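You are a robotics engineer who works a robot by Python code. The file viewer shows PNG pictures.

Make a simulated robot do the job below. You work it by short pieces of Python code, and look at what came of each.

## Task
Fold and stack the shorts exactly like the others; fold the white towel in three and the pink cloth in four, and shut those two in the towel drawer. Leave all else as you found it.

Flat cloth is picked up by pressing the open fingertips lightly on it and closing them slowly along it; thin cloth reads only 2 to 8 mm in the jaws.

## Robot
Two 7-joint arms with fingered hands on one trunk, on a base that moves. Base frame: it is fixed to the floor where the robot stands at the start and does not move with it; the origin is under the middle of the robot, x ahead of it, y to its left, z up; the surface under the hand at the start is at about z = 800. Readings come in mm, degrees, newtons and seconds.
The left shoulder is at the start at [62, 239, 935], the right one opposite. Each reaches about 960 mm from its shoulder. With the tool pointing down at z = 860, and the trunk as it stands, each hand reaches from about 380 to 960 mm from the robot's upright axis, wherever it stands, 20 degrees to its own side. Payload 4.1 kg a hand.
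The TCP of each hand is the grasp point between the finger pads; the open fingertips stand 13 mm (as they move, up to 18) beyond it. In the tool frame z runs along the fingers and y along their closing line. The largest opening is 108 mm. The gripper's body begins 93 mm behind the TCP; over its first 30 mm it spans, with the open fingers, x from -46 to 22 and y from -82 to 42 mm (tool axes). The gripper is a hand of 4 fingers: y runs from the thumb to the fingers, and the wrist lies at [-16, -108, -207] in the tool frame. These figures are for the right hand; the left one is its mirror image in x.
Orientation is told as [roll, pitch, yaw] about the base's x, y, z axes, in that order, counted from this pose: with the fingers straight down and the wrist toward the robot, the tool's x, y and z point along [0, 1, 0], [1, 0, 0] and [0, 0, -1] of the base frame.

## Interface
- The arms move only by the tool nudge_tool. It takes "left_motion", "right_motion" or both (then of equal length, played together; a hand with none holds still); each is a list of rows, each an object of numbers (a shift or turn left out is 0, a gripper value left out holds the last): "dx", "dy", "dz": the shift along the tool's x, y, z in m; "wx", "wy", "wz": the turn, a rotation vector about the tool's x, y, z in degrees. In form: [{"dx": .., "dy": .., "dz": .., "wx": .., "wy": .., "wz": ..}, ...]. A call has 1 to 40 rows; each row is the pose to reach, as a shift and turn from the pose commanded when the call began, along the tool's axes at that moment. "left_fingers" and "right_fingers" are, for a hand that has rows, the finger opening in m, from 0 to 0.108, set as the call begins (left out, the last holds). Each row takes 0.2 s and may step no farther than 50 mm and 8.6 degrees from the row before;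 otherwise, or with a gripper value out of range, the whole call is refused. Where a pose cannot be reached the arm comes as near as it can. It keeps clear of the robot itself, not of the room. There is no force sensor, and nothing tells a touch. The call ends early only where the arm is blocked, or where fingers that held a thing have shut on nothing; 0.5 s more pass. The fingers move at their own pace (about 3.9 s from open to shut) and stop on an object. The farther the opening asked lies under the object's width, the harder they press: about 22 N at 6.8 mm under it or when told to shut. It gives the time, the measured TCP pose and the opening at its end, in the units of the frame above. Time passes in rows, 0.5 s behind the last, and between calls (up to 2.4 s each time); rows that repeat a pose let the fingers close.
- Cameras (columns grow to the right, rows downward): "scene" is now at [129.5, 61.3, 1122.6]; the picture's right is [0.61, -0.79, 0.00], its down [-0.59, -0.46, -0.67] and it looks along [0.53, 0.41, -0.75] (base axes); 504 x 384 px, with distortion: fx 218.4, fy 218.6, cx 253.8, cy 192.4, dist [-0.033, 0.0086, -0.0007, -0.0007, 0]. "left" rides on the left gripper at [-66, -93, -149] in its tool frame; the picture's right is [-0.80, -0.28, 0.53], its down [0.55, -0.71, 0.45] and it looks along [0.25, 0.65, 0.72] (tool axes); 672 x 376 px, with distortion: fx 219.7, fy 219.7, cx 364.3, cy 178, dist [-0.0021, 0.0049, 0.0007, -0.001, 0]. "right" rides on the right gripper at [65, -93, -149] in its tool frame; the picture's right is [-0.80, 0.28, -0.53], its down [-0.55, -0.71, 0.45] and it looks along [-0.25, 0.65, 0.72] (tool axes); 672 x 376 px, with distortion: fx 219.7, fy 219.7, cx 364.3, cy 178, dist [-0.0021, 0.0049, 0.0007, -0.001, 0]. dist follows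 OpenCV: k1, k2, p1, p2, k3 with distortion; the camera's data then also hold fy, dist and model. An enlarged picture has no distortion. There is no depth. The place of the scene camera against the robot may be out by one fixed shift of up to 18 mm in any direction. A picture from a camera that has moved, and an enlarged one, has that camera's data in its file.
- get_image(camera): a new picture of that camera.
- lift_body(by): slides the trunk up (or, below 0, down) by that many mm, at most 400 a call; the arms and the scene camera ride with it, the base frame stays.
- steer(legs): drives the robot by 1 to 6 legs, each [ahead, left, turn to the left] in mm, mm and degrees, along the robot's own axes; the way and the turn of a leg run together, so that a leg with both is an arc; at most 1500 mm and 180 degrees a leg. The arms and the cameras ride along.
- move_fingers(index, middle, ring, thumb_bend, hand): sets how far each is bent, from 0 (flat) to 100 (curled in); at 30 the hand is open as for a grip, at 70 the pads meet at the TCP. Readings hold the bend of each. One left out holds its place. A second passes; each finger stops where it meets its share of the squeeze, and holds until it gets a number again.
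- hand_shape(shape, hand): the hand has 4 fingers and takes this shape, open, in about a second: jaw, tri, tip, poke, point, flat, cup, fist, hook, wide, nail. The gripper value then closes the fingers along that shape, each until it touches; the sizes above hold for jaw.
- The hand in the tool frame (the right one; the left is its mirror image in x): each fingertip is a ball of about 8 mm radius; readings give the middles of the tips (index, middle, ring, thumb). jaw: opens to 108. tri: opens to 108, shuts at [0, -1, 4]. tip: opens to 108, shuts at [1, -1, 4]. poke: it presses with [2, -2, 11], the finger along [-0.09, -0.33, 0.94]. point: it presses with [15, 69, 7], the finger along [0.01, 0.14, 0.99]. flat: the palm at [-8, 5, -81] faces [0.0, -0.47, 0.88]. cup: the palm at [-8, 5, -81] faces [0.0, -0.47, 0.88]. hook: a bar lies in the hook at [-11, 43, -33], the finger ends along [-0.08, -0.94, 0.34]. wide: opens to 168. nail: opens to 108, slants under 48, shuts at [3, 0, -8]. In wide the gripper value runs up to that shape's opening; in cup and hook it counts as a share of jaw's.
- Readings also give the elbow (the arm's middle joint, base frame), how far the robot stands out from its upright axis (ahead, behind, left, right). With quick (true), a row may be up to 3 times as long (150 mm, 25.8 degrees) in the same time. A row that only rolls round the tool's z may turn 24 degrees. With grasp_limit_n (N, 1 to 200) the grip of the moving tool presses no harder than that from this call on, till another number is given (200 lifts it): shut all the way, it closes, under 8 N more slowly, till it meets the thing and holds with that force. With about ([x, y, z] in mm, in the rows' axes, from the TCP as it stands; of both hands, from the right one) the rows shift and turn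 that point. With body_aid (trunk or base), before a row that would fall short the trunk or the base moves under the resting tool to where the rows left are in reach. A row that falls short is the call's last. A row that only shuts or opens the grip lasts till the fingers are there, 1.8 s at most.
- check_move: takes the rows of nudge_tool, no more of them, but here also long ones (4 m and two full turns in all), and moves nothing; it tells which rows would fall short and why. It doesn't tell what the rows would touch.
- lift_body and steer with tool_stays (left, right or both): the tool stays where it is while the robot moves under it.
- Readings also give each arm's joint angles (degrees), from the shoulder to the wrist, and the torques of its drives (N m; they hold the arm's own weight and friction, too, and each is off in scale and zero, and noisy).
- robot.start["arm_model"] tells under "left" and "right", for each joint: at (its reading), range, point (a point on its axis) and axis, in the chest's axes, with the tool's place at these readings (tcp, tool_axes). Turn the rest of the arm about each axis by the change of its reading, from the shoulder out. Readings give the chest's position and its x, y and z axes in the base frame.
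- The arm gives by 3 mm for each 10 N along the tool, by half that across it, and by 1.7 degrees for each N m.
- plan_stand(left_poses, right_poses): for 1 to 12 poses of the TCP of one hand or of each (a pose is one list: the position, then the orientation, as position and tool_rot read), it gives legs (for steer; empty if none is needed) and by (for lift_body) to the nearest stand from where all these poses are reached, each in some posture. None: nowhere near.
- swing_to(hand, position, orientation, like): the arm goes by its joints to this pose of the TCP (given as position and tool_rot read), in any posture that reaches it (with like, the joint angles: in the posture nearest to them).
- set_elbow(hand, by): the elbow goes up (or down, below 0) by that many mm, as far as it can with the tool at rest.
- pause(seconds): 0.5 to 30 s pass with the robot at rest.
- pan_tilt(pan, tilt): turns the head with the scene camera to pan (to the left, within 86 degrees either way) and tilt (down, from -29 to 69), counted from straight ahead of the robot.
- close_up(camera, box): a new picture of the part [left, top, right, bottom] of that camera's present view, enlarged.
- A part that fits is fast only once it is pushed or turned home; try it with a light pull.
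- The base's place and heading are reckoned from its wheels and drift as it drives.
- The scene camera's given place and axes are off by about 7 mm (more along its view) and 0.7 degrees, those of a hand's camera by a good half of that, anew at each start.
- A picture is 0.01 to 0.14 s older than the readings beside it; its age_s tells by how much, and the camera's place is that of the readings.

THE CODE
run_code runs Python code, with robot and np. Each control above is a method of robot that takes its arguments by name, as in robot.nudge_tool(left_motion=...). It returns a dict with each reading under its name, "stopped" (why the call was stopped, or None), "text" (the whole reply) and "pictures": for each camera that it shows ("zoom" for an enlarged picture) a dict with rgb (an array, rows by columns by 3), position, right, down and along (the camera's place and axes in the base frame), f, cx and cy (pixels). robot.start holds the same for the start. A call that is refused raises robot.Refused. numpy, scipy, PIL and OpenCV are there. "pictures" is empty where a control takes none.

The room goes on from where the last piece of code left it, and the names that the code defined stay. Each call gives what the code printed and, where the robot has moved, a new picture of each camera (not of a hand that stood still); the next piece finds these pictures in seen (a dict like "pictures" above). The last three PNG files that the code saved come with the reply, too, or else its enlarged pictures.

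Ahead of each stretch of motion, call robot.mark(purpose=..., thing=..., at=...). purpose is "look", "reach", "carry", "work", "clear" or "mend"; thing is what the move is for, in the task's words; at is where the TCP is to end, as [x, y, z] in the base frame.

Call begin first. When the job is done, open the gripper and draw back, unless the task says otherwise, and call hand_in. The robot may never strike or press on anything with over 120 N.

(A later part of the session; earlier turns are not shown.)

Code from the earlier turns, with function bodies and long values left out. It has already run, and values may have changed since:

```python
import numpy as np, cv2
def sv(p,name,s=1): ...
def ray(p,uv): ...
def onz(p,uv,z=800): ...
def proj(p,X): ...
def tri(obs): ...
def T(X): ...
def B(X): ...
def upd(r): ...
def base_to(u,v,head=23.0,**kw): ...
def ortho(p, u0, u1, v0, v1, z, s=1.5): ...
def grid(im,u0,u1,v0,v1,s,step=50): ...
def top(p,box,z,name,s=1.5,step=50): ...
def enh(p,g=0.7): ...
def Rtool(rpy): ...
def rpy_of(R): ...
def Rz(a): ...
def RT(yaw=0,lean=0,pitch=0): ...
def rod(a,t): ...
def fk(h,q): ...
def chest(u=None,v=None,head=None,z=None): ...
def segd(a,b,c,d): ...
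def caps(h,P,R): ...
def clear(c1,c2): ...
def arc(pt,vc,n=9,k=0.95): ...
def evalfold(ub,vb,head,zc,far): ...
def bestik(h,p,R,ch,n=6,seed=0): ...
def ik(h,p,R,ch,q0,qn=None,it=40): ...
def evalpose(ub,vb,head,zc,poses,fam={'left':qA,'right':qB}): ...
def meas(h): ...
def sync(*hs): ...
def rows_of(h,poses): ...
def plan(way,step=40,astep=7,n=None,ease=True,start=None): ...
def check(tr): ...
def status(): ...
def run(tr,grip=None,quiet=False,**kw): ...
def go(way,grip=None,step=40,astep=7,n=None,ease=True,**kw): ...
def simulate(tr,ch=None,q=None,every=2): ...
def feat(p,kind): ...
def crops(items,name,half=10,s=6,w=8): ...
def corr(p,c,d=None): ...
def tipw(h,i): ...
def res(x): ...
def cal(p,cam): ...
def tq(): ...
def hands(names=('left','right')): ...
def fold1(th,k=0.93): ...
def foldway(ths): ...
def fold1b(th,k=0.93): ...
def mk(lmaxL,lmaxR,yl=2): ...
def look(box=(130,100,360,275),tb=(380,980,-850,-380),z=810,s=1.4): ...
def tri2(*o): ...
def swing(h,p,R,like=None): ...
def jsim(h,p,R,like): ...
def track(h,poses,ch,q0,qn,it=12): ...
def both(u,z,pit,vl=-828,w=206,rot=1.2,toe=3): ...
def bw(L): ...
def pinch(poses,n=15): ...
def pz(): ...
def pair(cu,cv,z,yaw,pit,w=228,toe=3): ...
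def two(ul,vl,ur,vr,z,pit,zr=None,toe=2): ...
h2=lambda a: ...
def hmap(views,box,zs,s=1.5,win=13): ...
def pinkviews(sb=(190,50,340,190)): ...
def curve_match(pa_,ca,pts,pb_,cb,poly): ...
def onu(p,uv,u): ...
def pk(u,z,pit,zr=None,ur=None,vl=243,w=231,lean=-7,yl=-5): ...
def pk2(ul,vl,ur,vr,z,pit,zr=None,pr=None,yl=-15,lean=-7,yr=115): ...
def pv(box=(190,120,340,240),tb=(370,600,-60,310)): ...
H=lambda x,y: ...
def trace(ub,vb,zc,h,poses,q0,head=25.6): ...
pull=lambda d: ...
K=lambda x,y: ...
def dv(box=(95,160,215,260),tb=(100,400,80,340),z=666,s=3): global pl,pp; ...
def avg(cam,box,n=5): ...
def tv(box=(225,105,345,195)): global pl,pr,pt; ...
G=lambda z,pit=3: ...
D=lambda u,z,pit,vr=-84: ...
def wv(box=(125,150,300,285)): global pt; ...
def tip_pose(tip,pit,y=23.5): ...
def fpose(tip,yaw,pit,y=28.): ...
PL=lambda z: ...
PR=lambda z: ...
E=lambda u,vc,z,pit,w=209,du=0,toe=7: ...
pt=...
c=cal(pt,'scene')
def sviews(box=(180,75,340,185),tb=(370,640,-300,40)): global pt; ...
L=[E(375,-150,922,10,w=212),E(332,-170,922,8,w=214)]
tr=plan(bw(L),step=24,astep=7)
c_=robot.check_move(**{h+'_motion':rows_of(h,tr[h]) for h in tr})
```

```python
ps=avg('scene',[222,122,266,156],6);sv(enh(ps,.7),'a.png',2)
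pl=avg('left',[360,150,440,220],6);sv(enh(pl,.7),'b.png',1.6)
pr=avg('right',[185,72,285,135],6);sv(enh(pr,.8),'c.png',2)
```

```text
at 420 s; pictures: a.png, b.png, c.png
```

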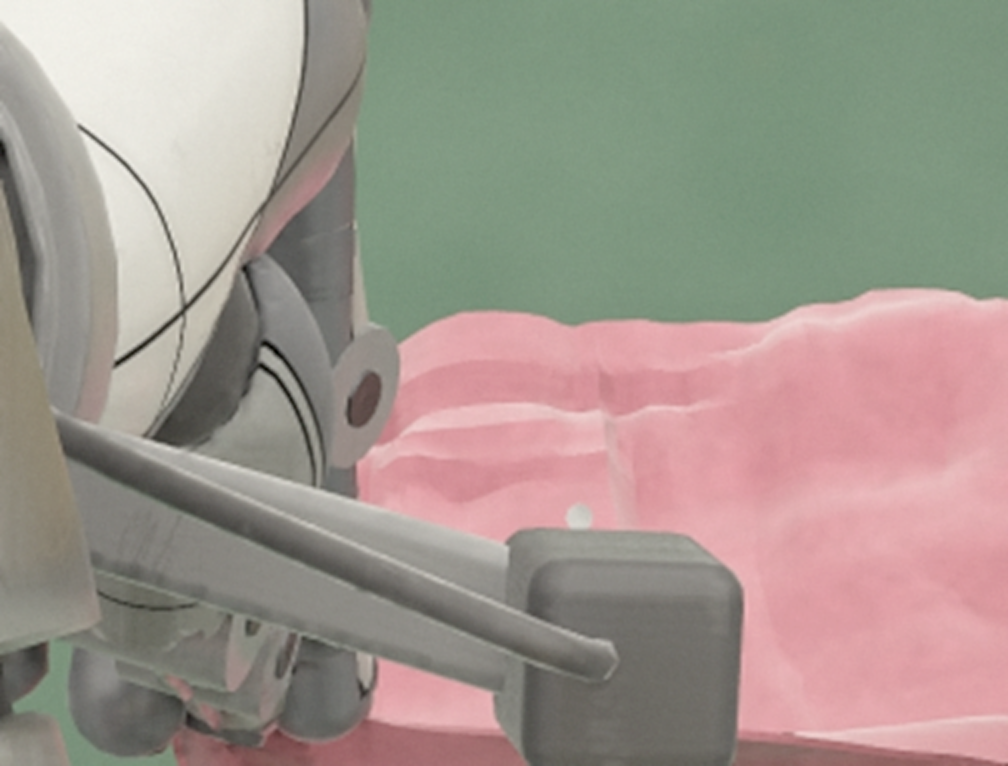

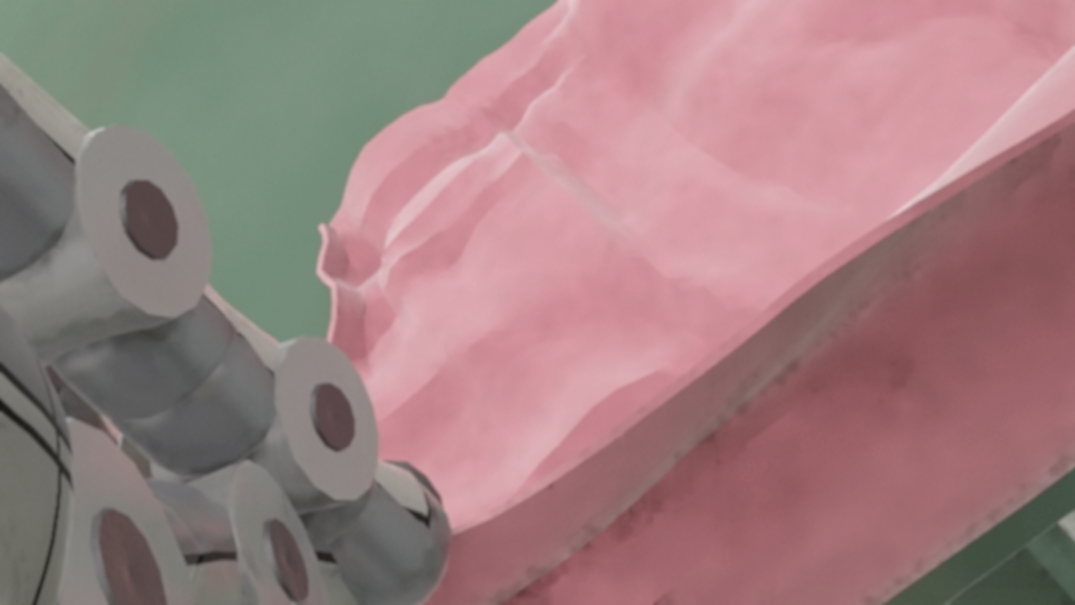

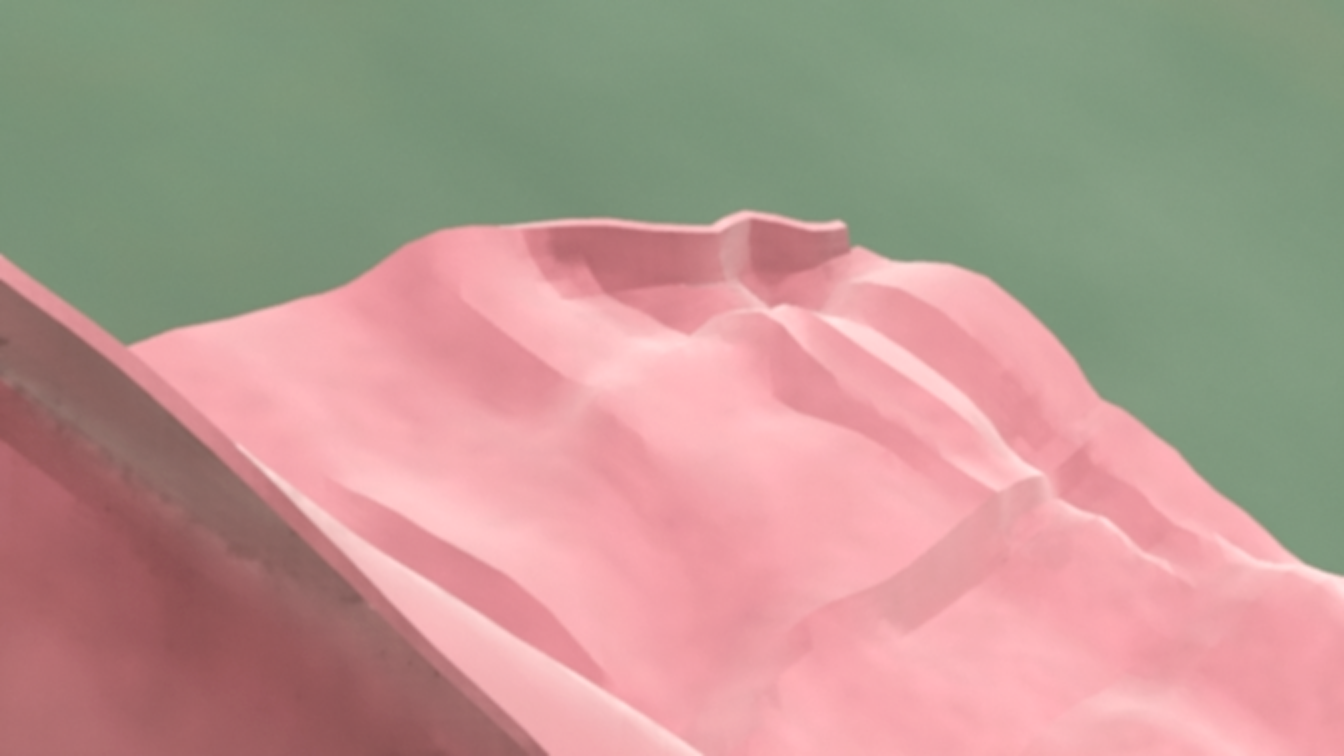

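```python
F=lambda ul,vl,ur,vr,z,pit,zr=None,toe=9:two(ul,vl,ur,vr,z,pit,zr=zr,toe=toe)
L=[F(372,-66,380,-274,938,0,zr=925,toe=7),F(418,-70,428,-270,928,-12,zr=912,toe=8),F(462,-76,468,-265,882,-20,zr=872),F(494,-80,496,-262,838,-14),F(497,-80,498,-262,822,-7),F(497,-80,498,-262,812.5,-4)]
L2=[F(499,-72,500,-263,812.5,-4),F(503,-60,503,-265,812.5,-4),F(506,-51,505,-266,812.5,-4)]
tr=plan(bw(L),step=24,astep=7);c_=robot.check_move(**{h+'_motion':rows_of(h,tr[h]+bw(L2)[h]) for h in tr});print(c_['text'][:200])
if 'every row' in c_['text']:
    robot.mark(purpose='work',thing='pink cloth',at=[float(a) for a in L2[-1][0][0]])
    run(tr,quiet=True);go(bw(L2),step=8);sviews((195,95,345,195),(360,580,-340,0))
```

```text
every row is in reach
left fingertips at the last pose, as now bent (base frame): [[484.0, 162.0, 808.0], [472.0, 182.0, 811.0], [470.0, 200.0, 812.0], [481.0, 171.0, 811.0]]
right fingertips at the l
left T [505.8 -51.7 814.8] err [-0.2 -0.7  2.3] ang 0.4 grip 0.0 q [ 49.  28. -51.  90.  30. -75.  51.] elb [167. 215. 977.]
right T [ 505.1 -263.6  814.2] err [0.1 2.4 1.7] ang 0.4 grip 0.0 q [ 72.  46. -92.  96.  44. -51.  78.] elb [ 209. -552. 1138.]
at 424 s; pictures: scene, right, left, a.png, b.png, c.png
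```

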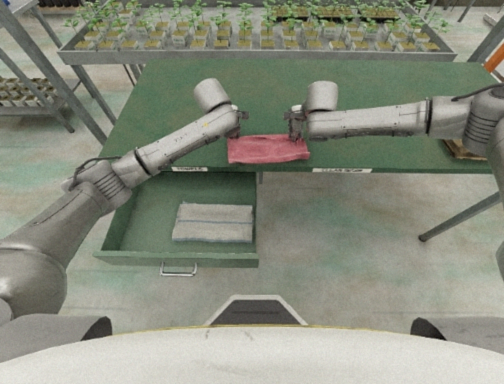

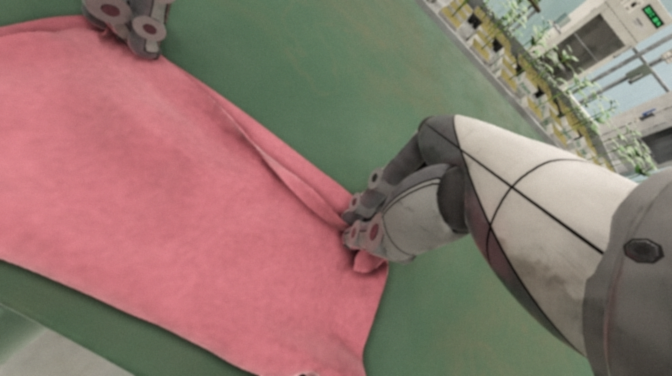

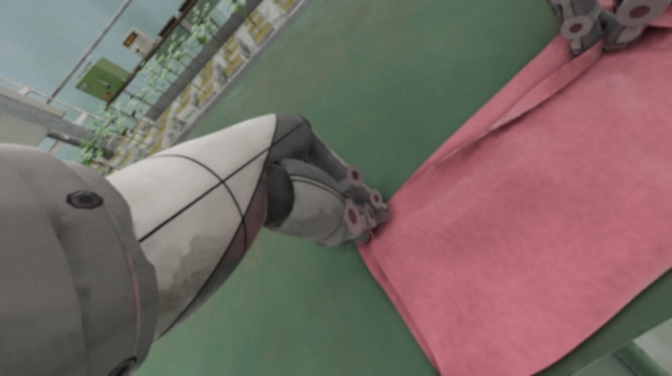

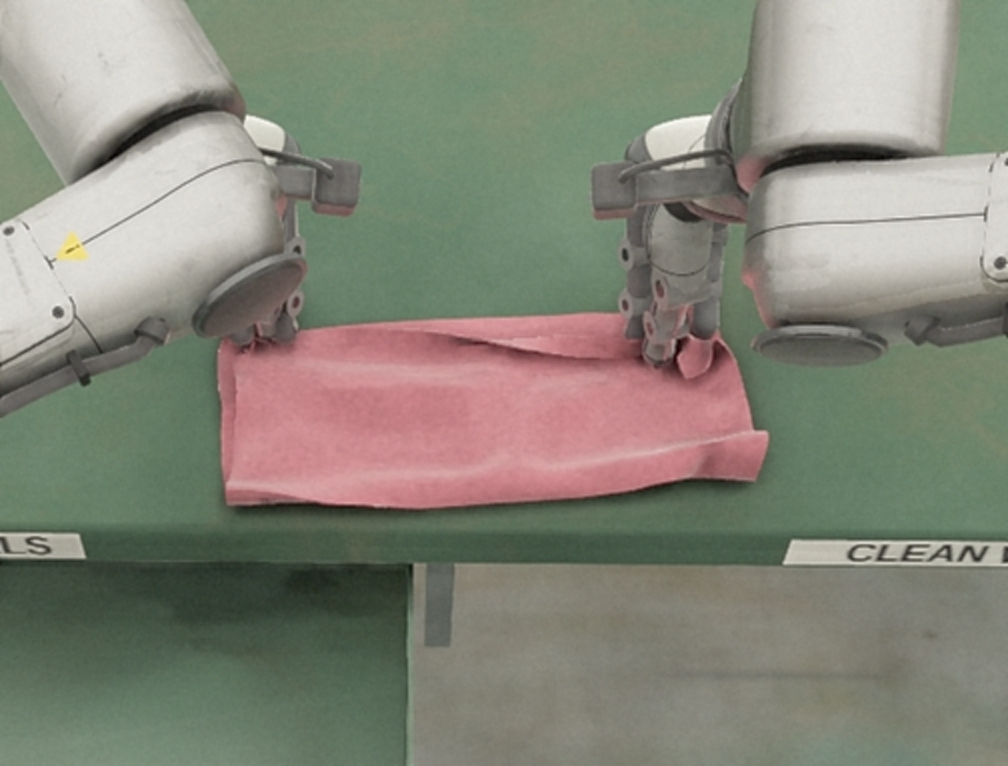

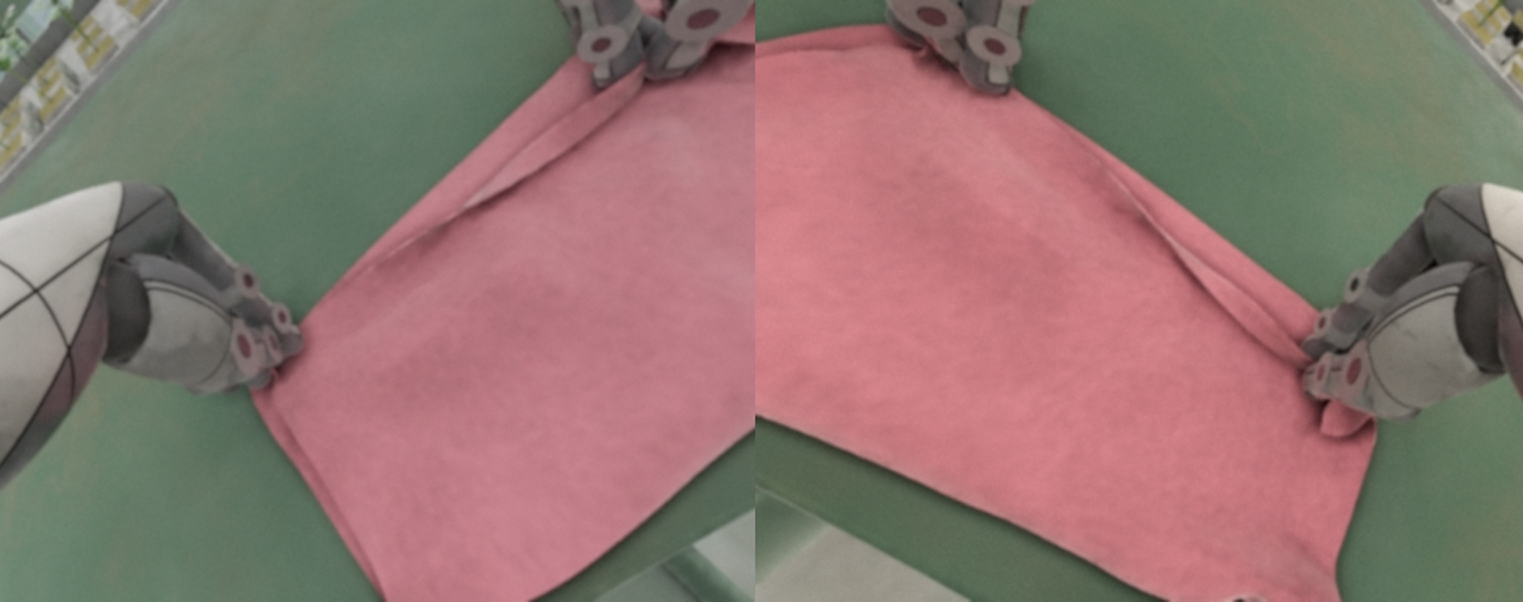

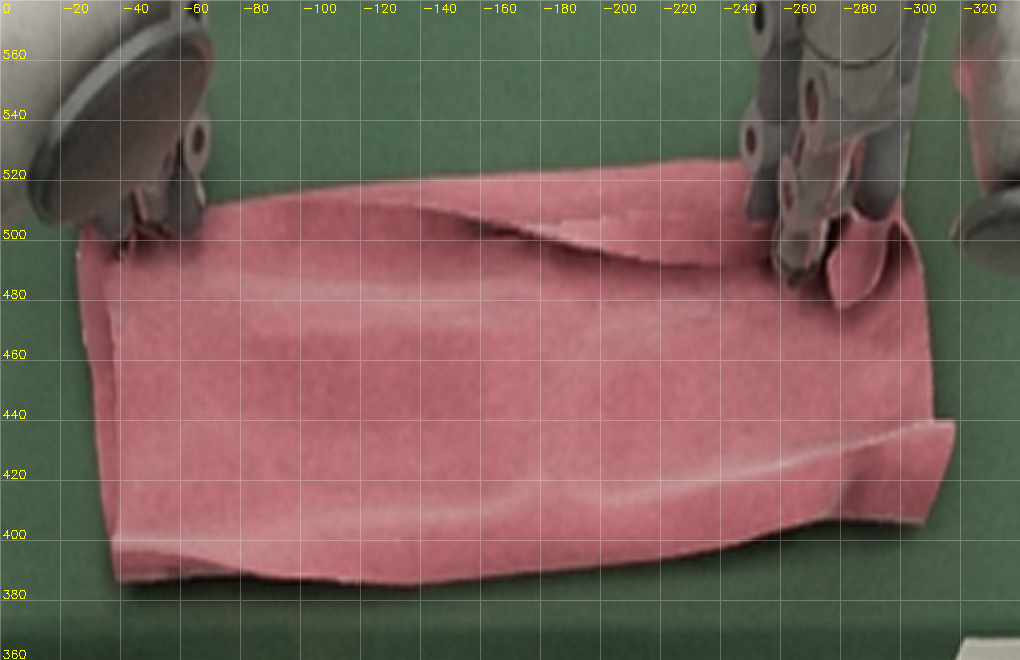

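```python
import inspect
status()
sviews((195,95,345,195),(360,580,-340,0))
```

```text
left T [505.8 -51.7 814.8] err [-0.2 -0.7  2.3] ang 0.4 grip 0.0 q [ 49.  28. -51.  90.  30. -75.  51.] elb [167. 215. 977.]
right T [ 505.1 -263.6  814.2] err [0.1 2.4 1.7] ang 0.4 grip 0.0 q [ 72.  46. -92.  96.  44. -51.  78.] elb [ 209. -552. 1138.]
at 424 s; pictures: a.png, b.png, c.png
```

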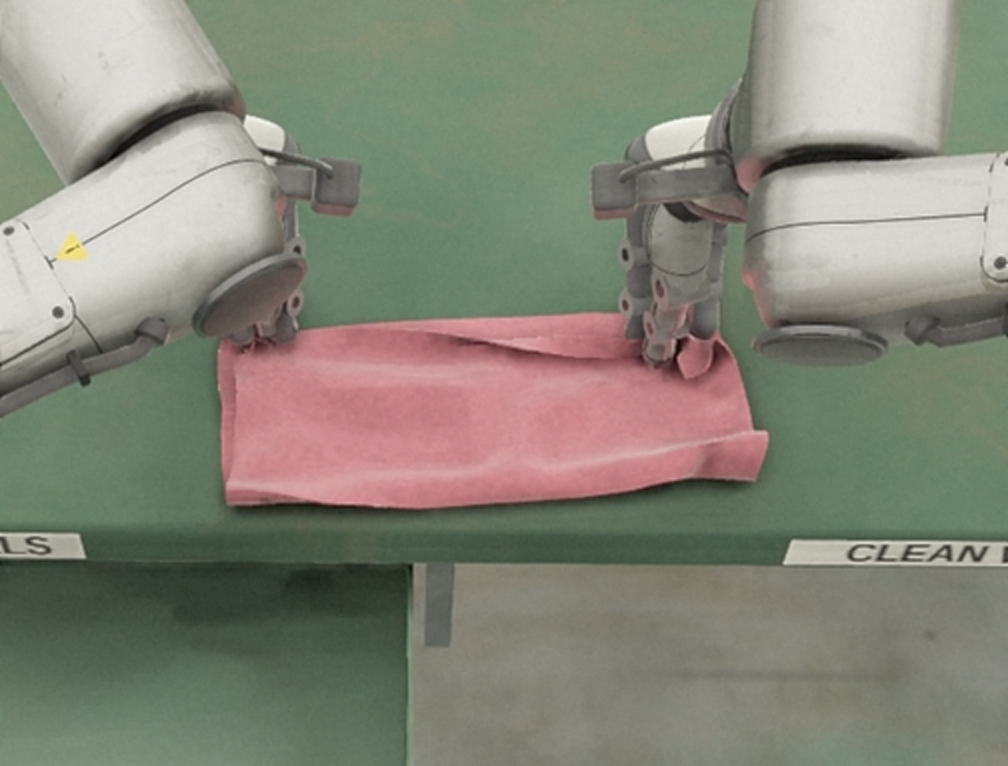

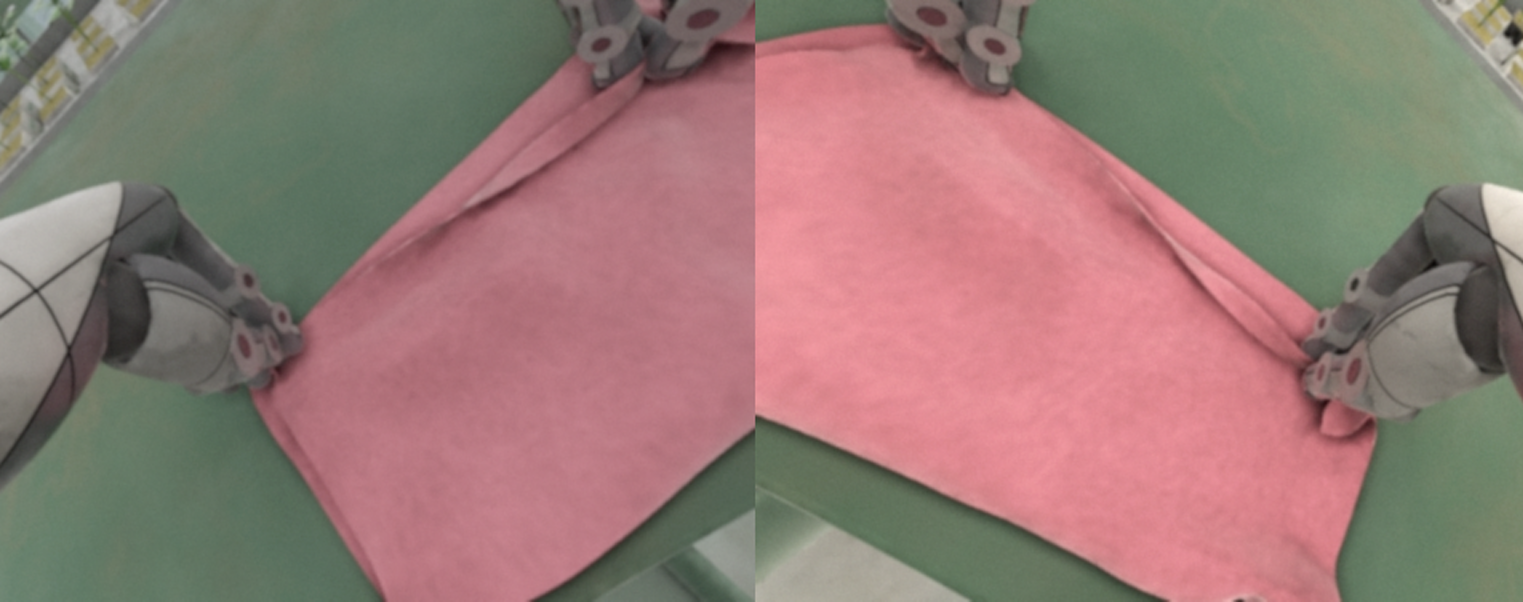

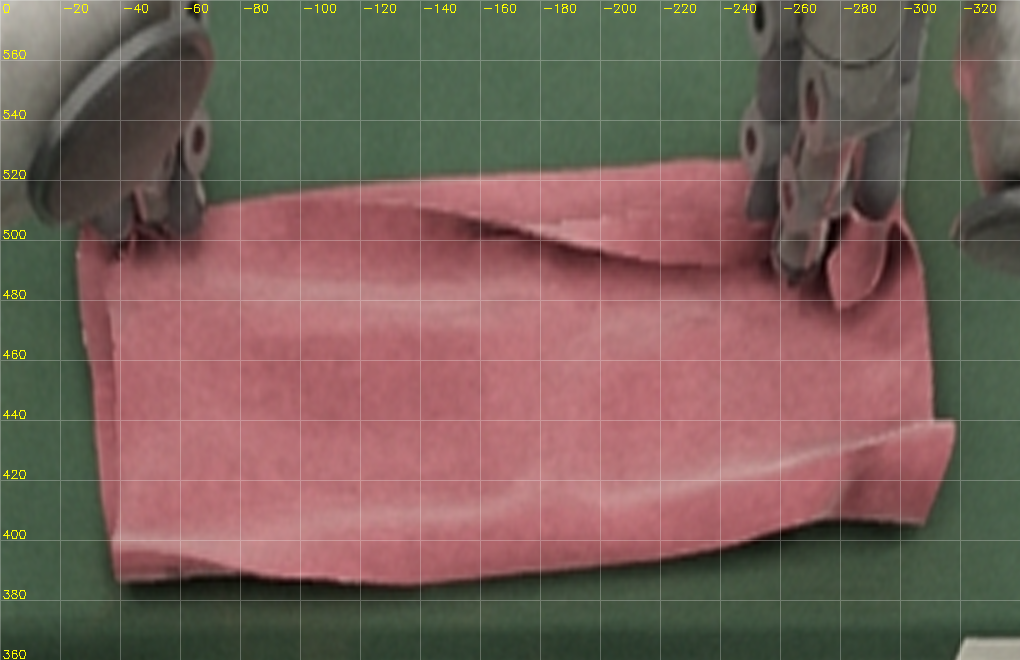

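```python
L=[F(503,-51,507,-267,850,-6),F(484,-52,485,-267,893,-8),F(455,-53,452,-268,917,-8,zr=914),F(433,-54,431,-269,915,-8,zr=909)]
tr=plan(bw(L),step=28)
print(check(tr))
print(len(tr['left']))
```

```text
check: every row is in reach
left fingertips at the last pose, as now bent (base frame): [[419.0, 128.0, 910.0], [406.0, 147.0, 915.0], [406.0, 166.0, 915.0], [417.0, 137.0, 914.0]]
right fingertips at the last pose, as now bent (base frame): [[500.0, -48.0, 905.0], [511.0, -60.0, 903.0], [520.0, -79.0, 907.0], [495.0, -62.0, 905.0]]
{'stopped': None, 'text': 'every row is in reach\nleft fingertips at the last pose, as now bent (base frame): [[419.0, 128.0, 910.0], [406.0, 147.0, 915.0], [406.0, 166.0, 915.0], [417.0, 137.0, 914.0]]\nright fingertips at the last pose, as now bent (base frame): [[500.0, -48.0, 905.0], [511.0, -60.0, 903.0], [520.0, -79.0, 907.0], [495.0, -62.0, 905.0]]', 'every row is in reach': '', 'left fingertips at the last pose, as now bent (base frame)': [[419.0, 128.0, 910.0], [406.0, 147.0, 915.0], [406.0, 166.0, 915.0], [417.0, 137.0, 914.0]], 'right fingertips at the last pose, as now bent (base frame)': [[500.0, -48.0, 905.0], [511.0, -60.0, 903.0], [520.0, -79.0, 907.0], [495.0, -62.0, 905.0]], 'pictures': {}}
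7
at 424 s; pictures: scene
```

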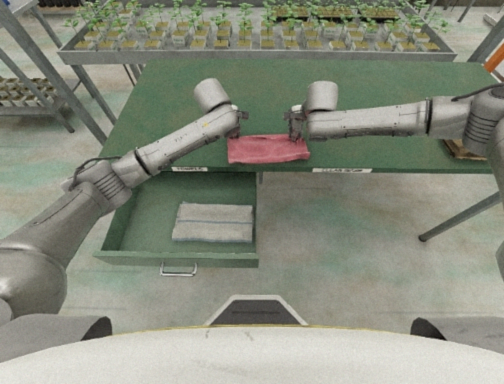

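```python
robot.mark(purpose='mend',thing='pink cloth',at=B([433,-54,915]).tolist())
run(tr)
sviews((195,85,345,195),(340,580,-340,0))
```

```text
left T [433.1 -53.7 915.1] err [0.1 0.3 0.1] ang 0.3 grip 0.0 q [ 51.  32. -46. 110.  39. -94.  57.] elb [ 174.  241. 1005.]
right T [ 431.  -268.   908.8] err [-0.   1.  -0.2] ang 0.3 grip 0.0 q [ 80.  56. -90. 116.  54. -62.  81.] elb [ 190. -591. 1211.]
at 426 s; pictures: scene, right, left, a.png, b.png, c.png
```

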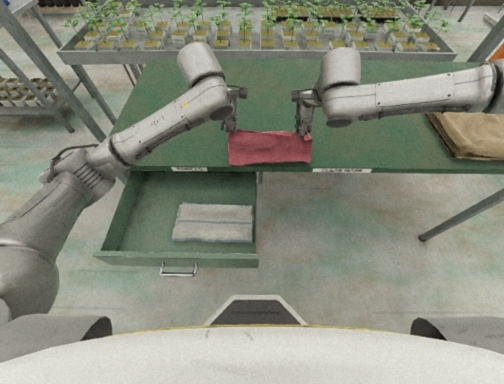

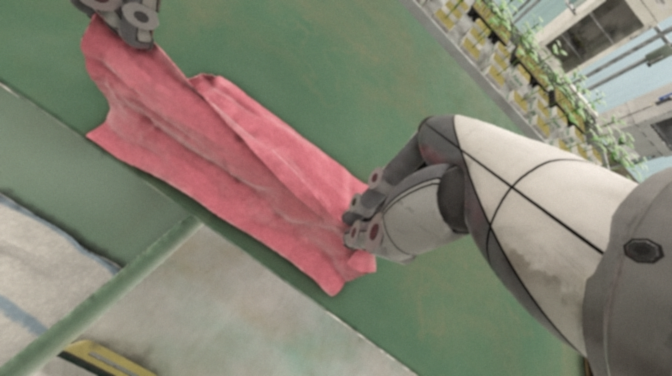

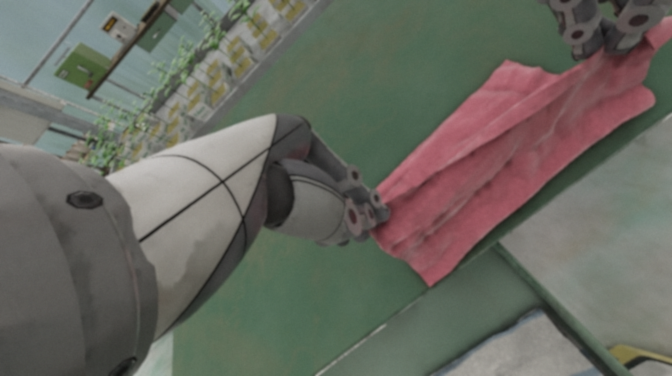

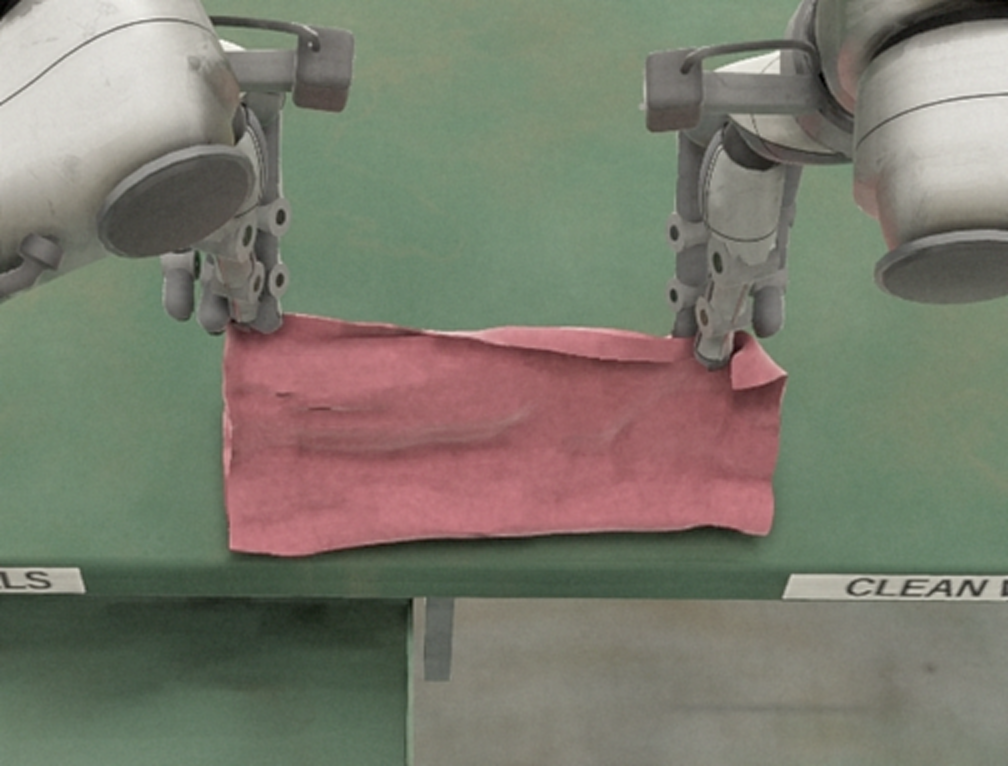

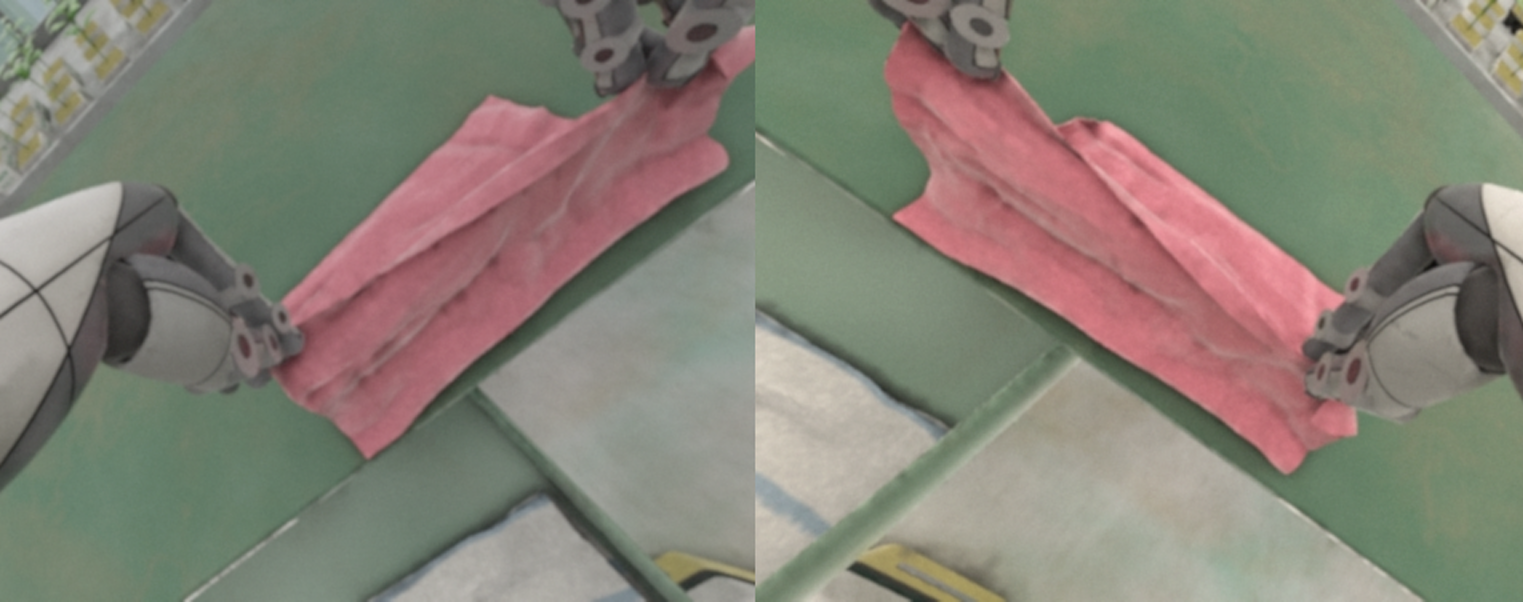

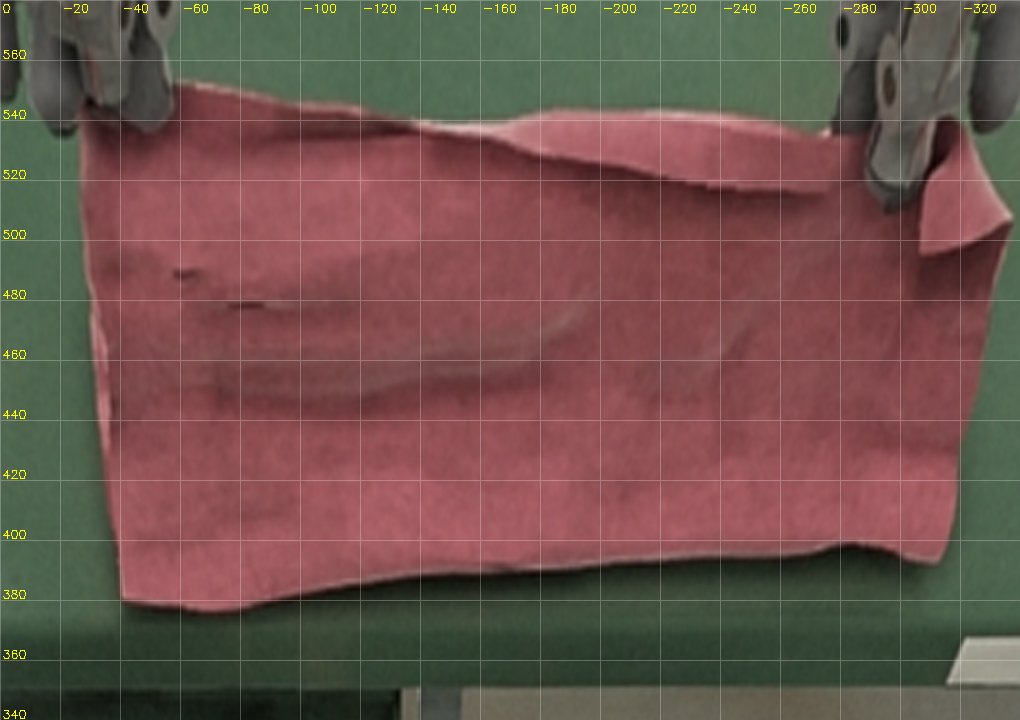

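```python
L=[F(464,-52,462,-267,894,-7,zr=889),F(488,-49,487,-265,862,-5,zr=858),F(500,-47,500,-263,832,-3),F(503,-46,503,-262,815,-2)]
tr=plan(bw(L),step=24)
r=check(tr)
robot.mark(purpose='work',thing='pink cloth',at=B([503,-46,815]).tolist())
if 'every row' in r['text']: run(tr)
sviews((195,95,345,195),(360,580,-340,0))
```

```text
check: every row is in reach
left fingertips at the last pose, as now bent (base frame): [[480.0, 166.0, 810.0], [466.0, 185.0, 814.0], [465.0, 203.0, 815.0], [477.0, 174.0, 814.0]]
right fingertips at the last pose, as now bent (base frame): [[562.0, -11.0, 811.0], [574.0, -22.0, 810.0], [583.0, -42.0, 814.0], [558.0, -25.0, 810.0]]
left T [503.1 -46.5 816.9] err [ 0.1 -0.5  1.9] ang 0.4 grip 0.0 q [ 48.  29. -51.  92.  28. -75.  51.] elb [161. 222. 973.]
right T [ 502.1 -260.8  815. ] err [-0.9  1.2  0. ] ang 0.3 grip 0.0 q [ 72.  46. -92.  97.  40. -52.  80.] elb [ 208. -554. 1136.]
at 428 s; pictures: scene, right, left, a.png, b.png, c.png
```

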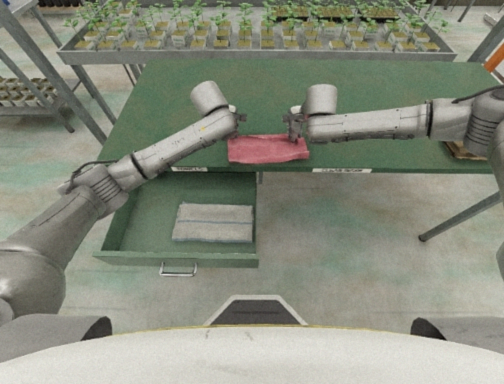

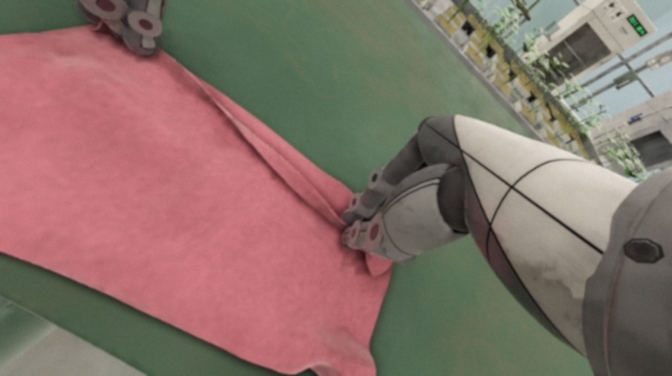

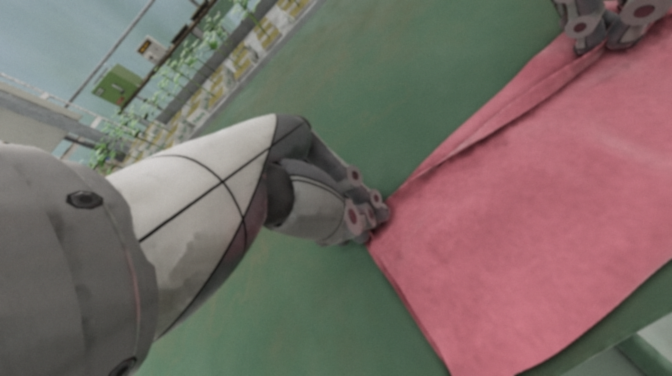

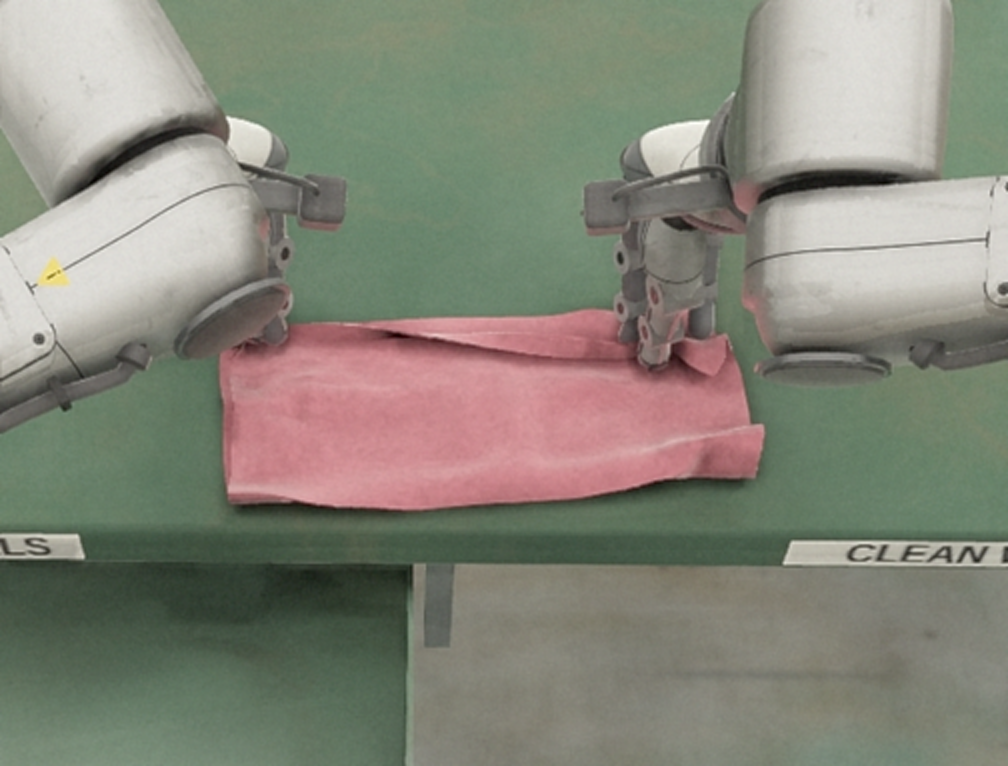

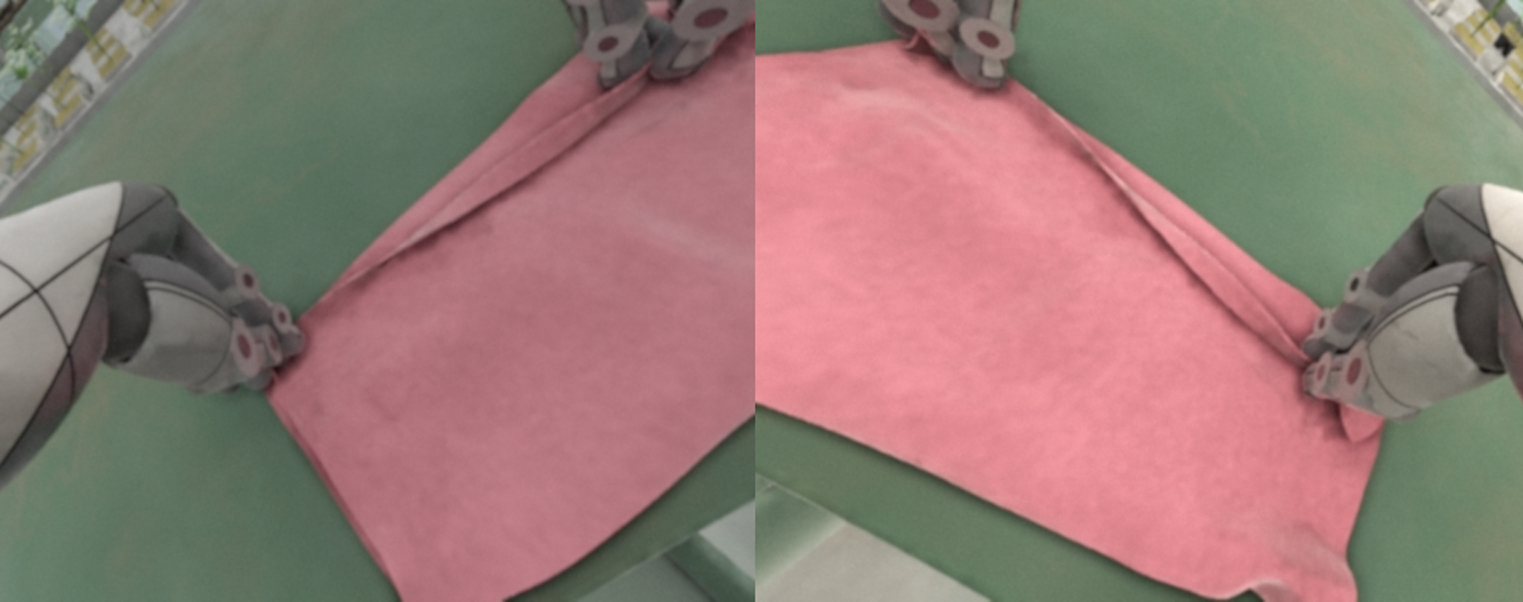

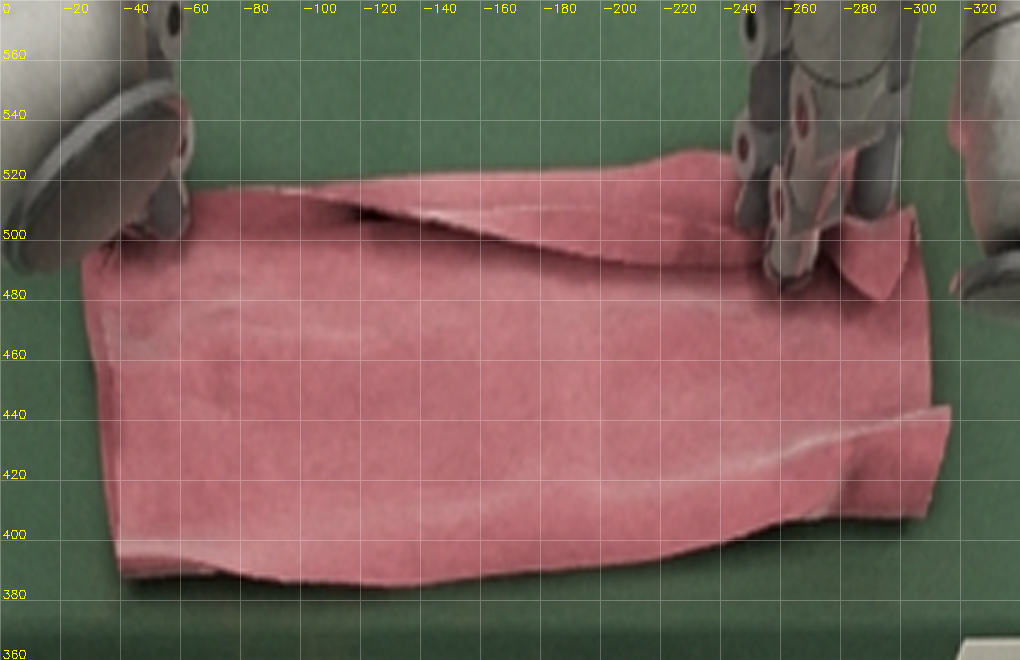

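```python
rows=[F(503+17*k/6,-46,503+17*k/6,-262,815+2.5*min(k/3,1),-2) for k in range(1,7)]
rows+=[F(528,-46,529,-263,818,-2,zr=816.5),F(538,-46,541,-264,821,-1,zr=816.5),F(545,-46,552,-265,829,0,zr=819),F(547,-45,556,-267,845,2,zr=832),F(542,-42,550,-272,868,4,zr=856),F(534,-38,540,-280,884,6,zr=878),F(530,-36,535,-284,889,7,zr=886)]
tr=bw(rows)
r=check(tr)
robot.mark(purpose='clear',thing='pink cloth',at=B([530,-36,889]).tolist())
if 'every row' in r['text']: run(tr,{'left':34,'right':34})
sviews((195,95,345,195),(360,580,-340,0))
```

```text
check: every row is in reach
left fingertips at the last pose, as now bent (base frame): [[500.0, 187.0, 884.0], [486.0, 205.0, 888.0], [485.0, 224.0, 890.0], [497.0, 195.0, 888.0]]
right fingertips at the last pose, as now bent (base frame): [[601.0, -16.0, 882.0], [613.0, -28.0, 881.0], [622.0, -47.0, 885.0], [597.0, -31.0, 879.0]]
left T [530.3 -35.5 889.4] err [0.3 0.5 0.4] ang 0.2 grip 33.6 q [ 50.  31. -50.  96.  24. -76.  54.] elb [172. 235. 996.]
right T [ 535.4 -283.4  886.2] err [0.4 0.6 0.2] ang 0.2 grip 34.8 q [ 74.  52. -90. 100.  35. -51.  80.] elb [ 198. -578. 1166.]
at 431 s; pictures: scene, right, left, a.png, b.png, c.png
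```

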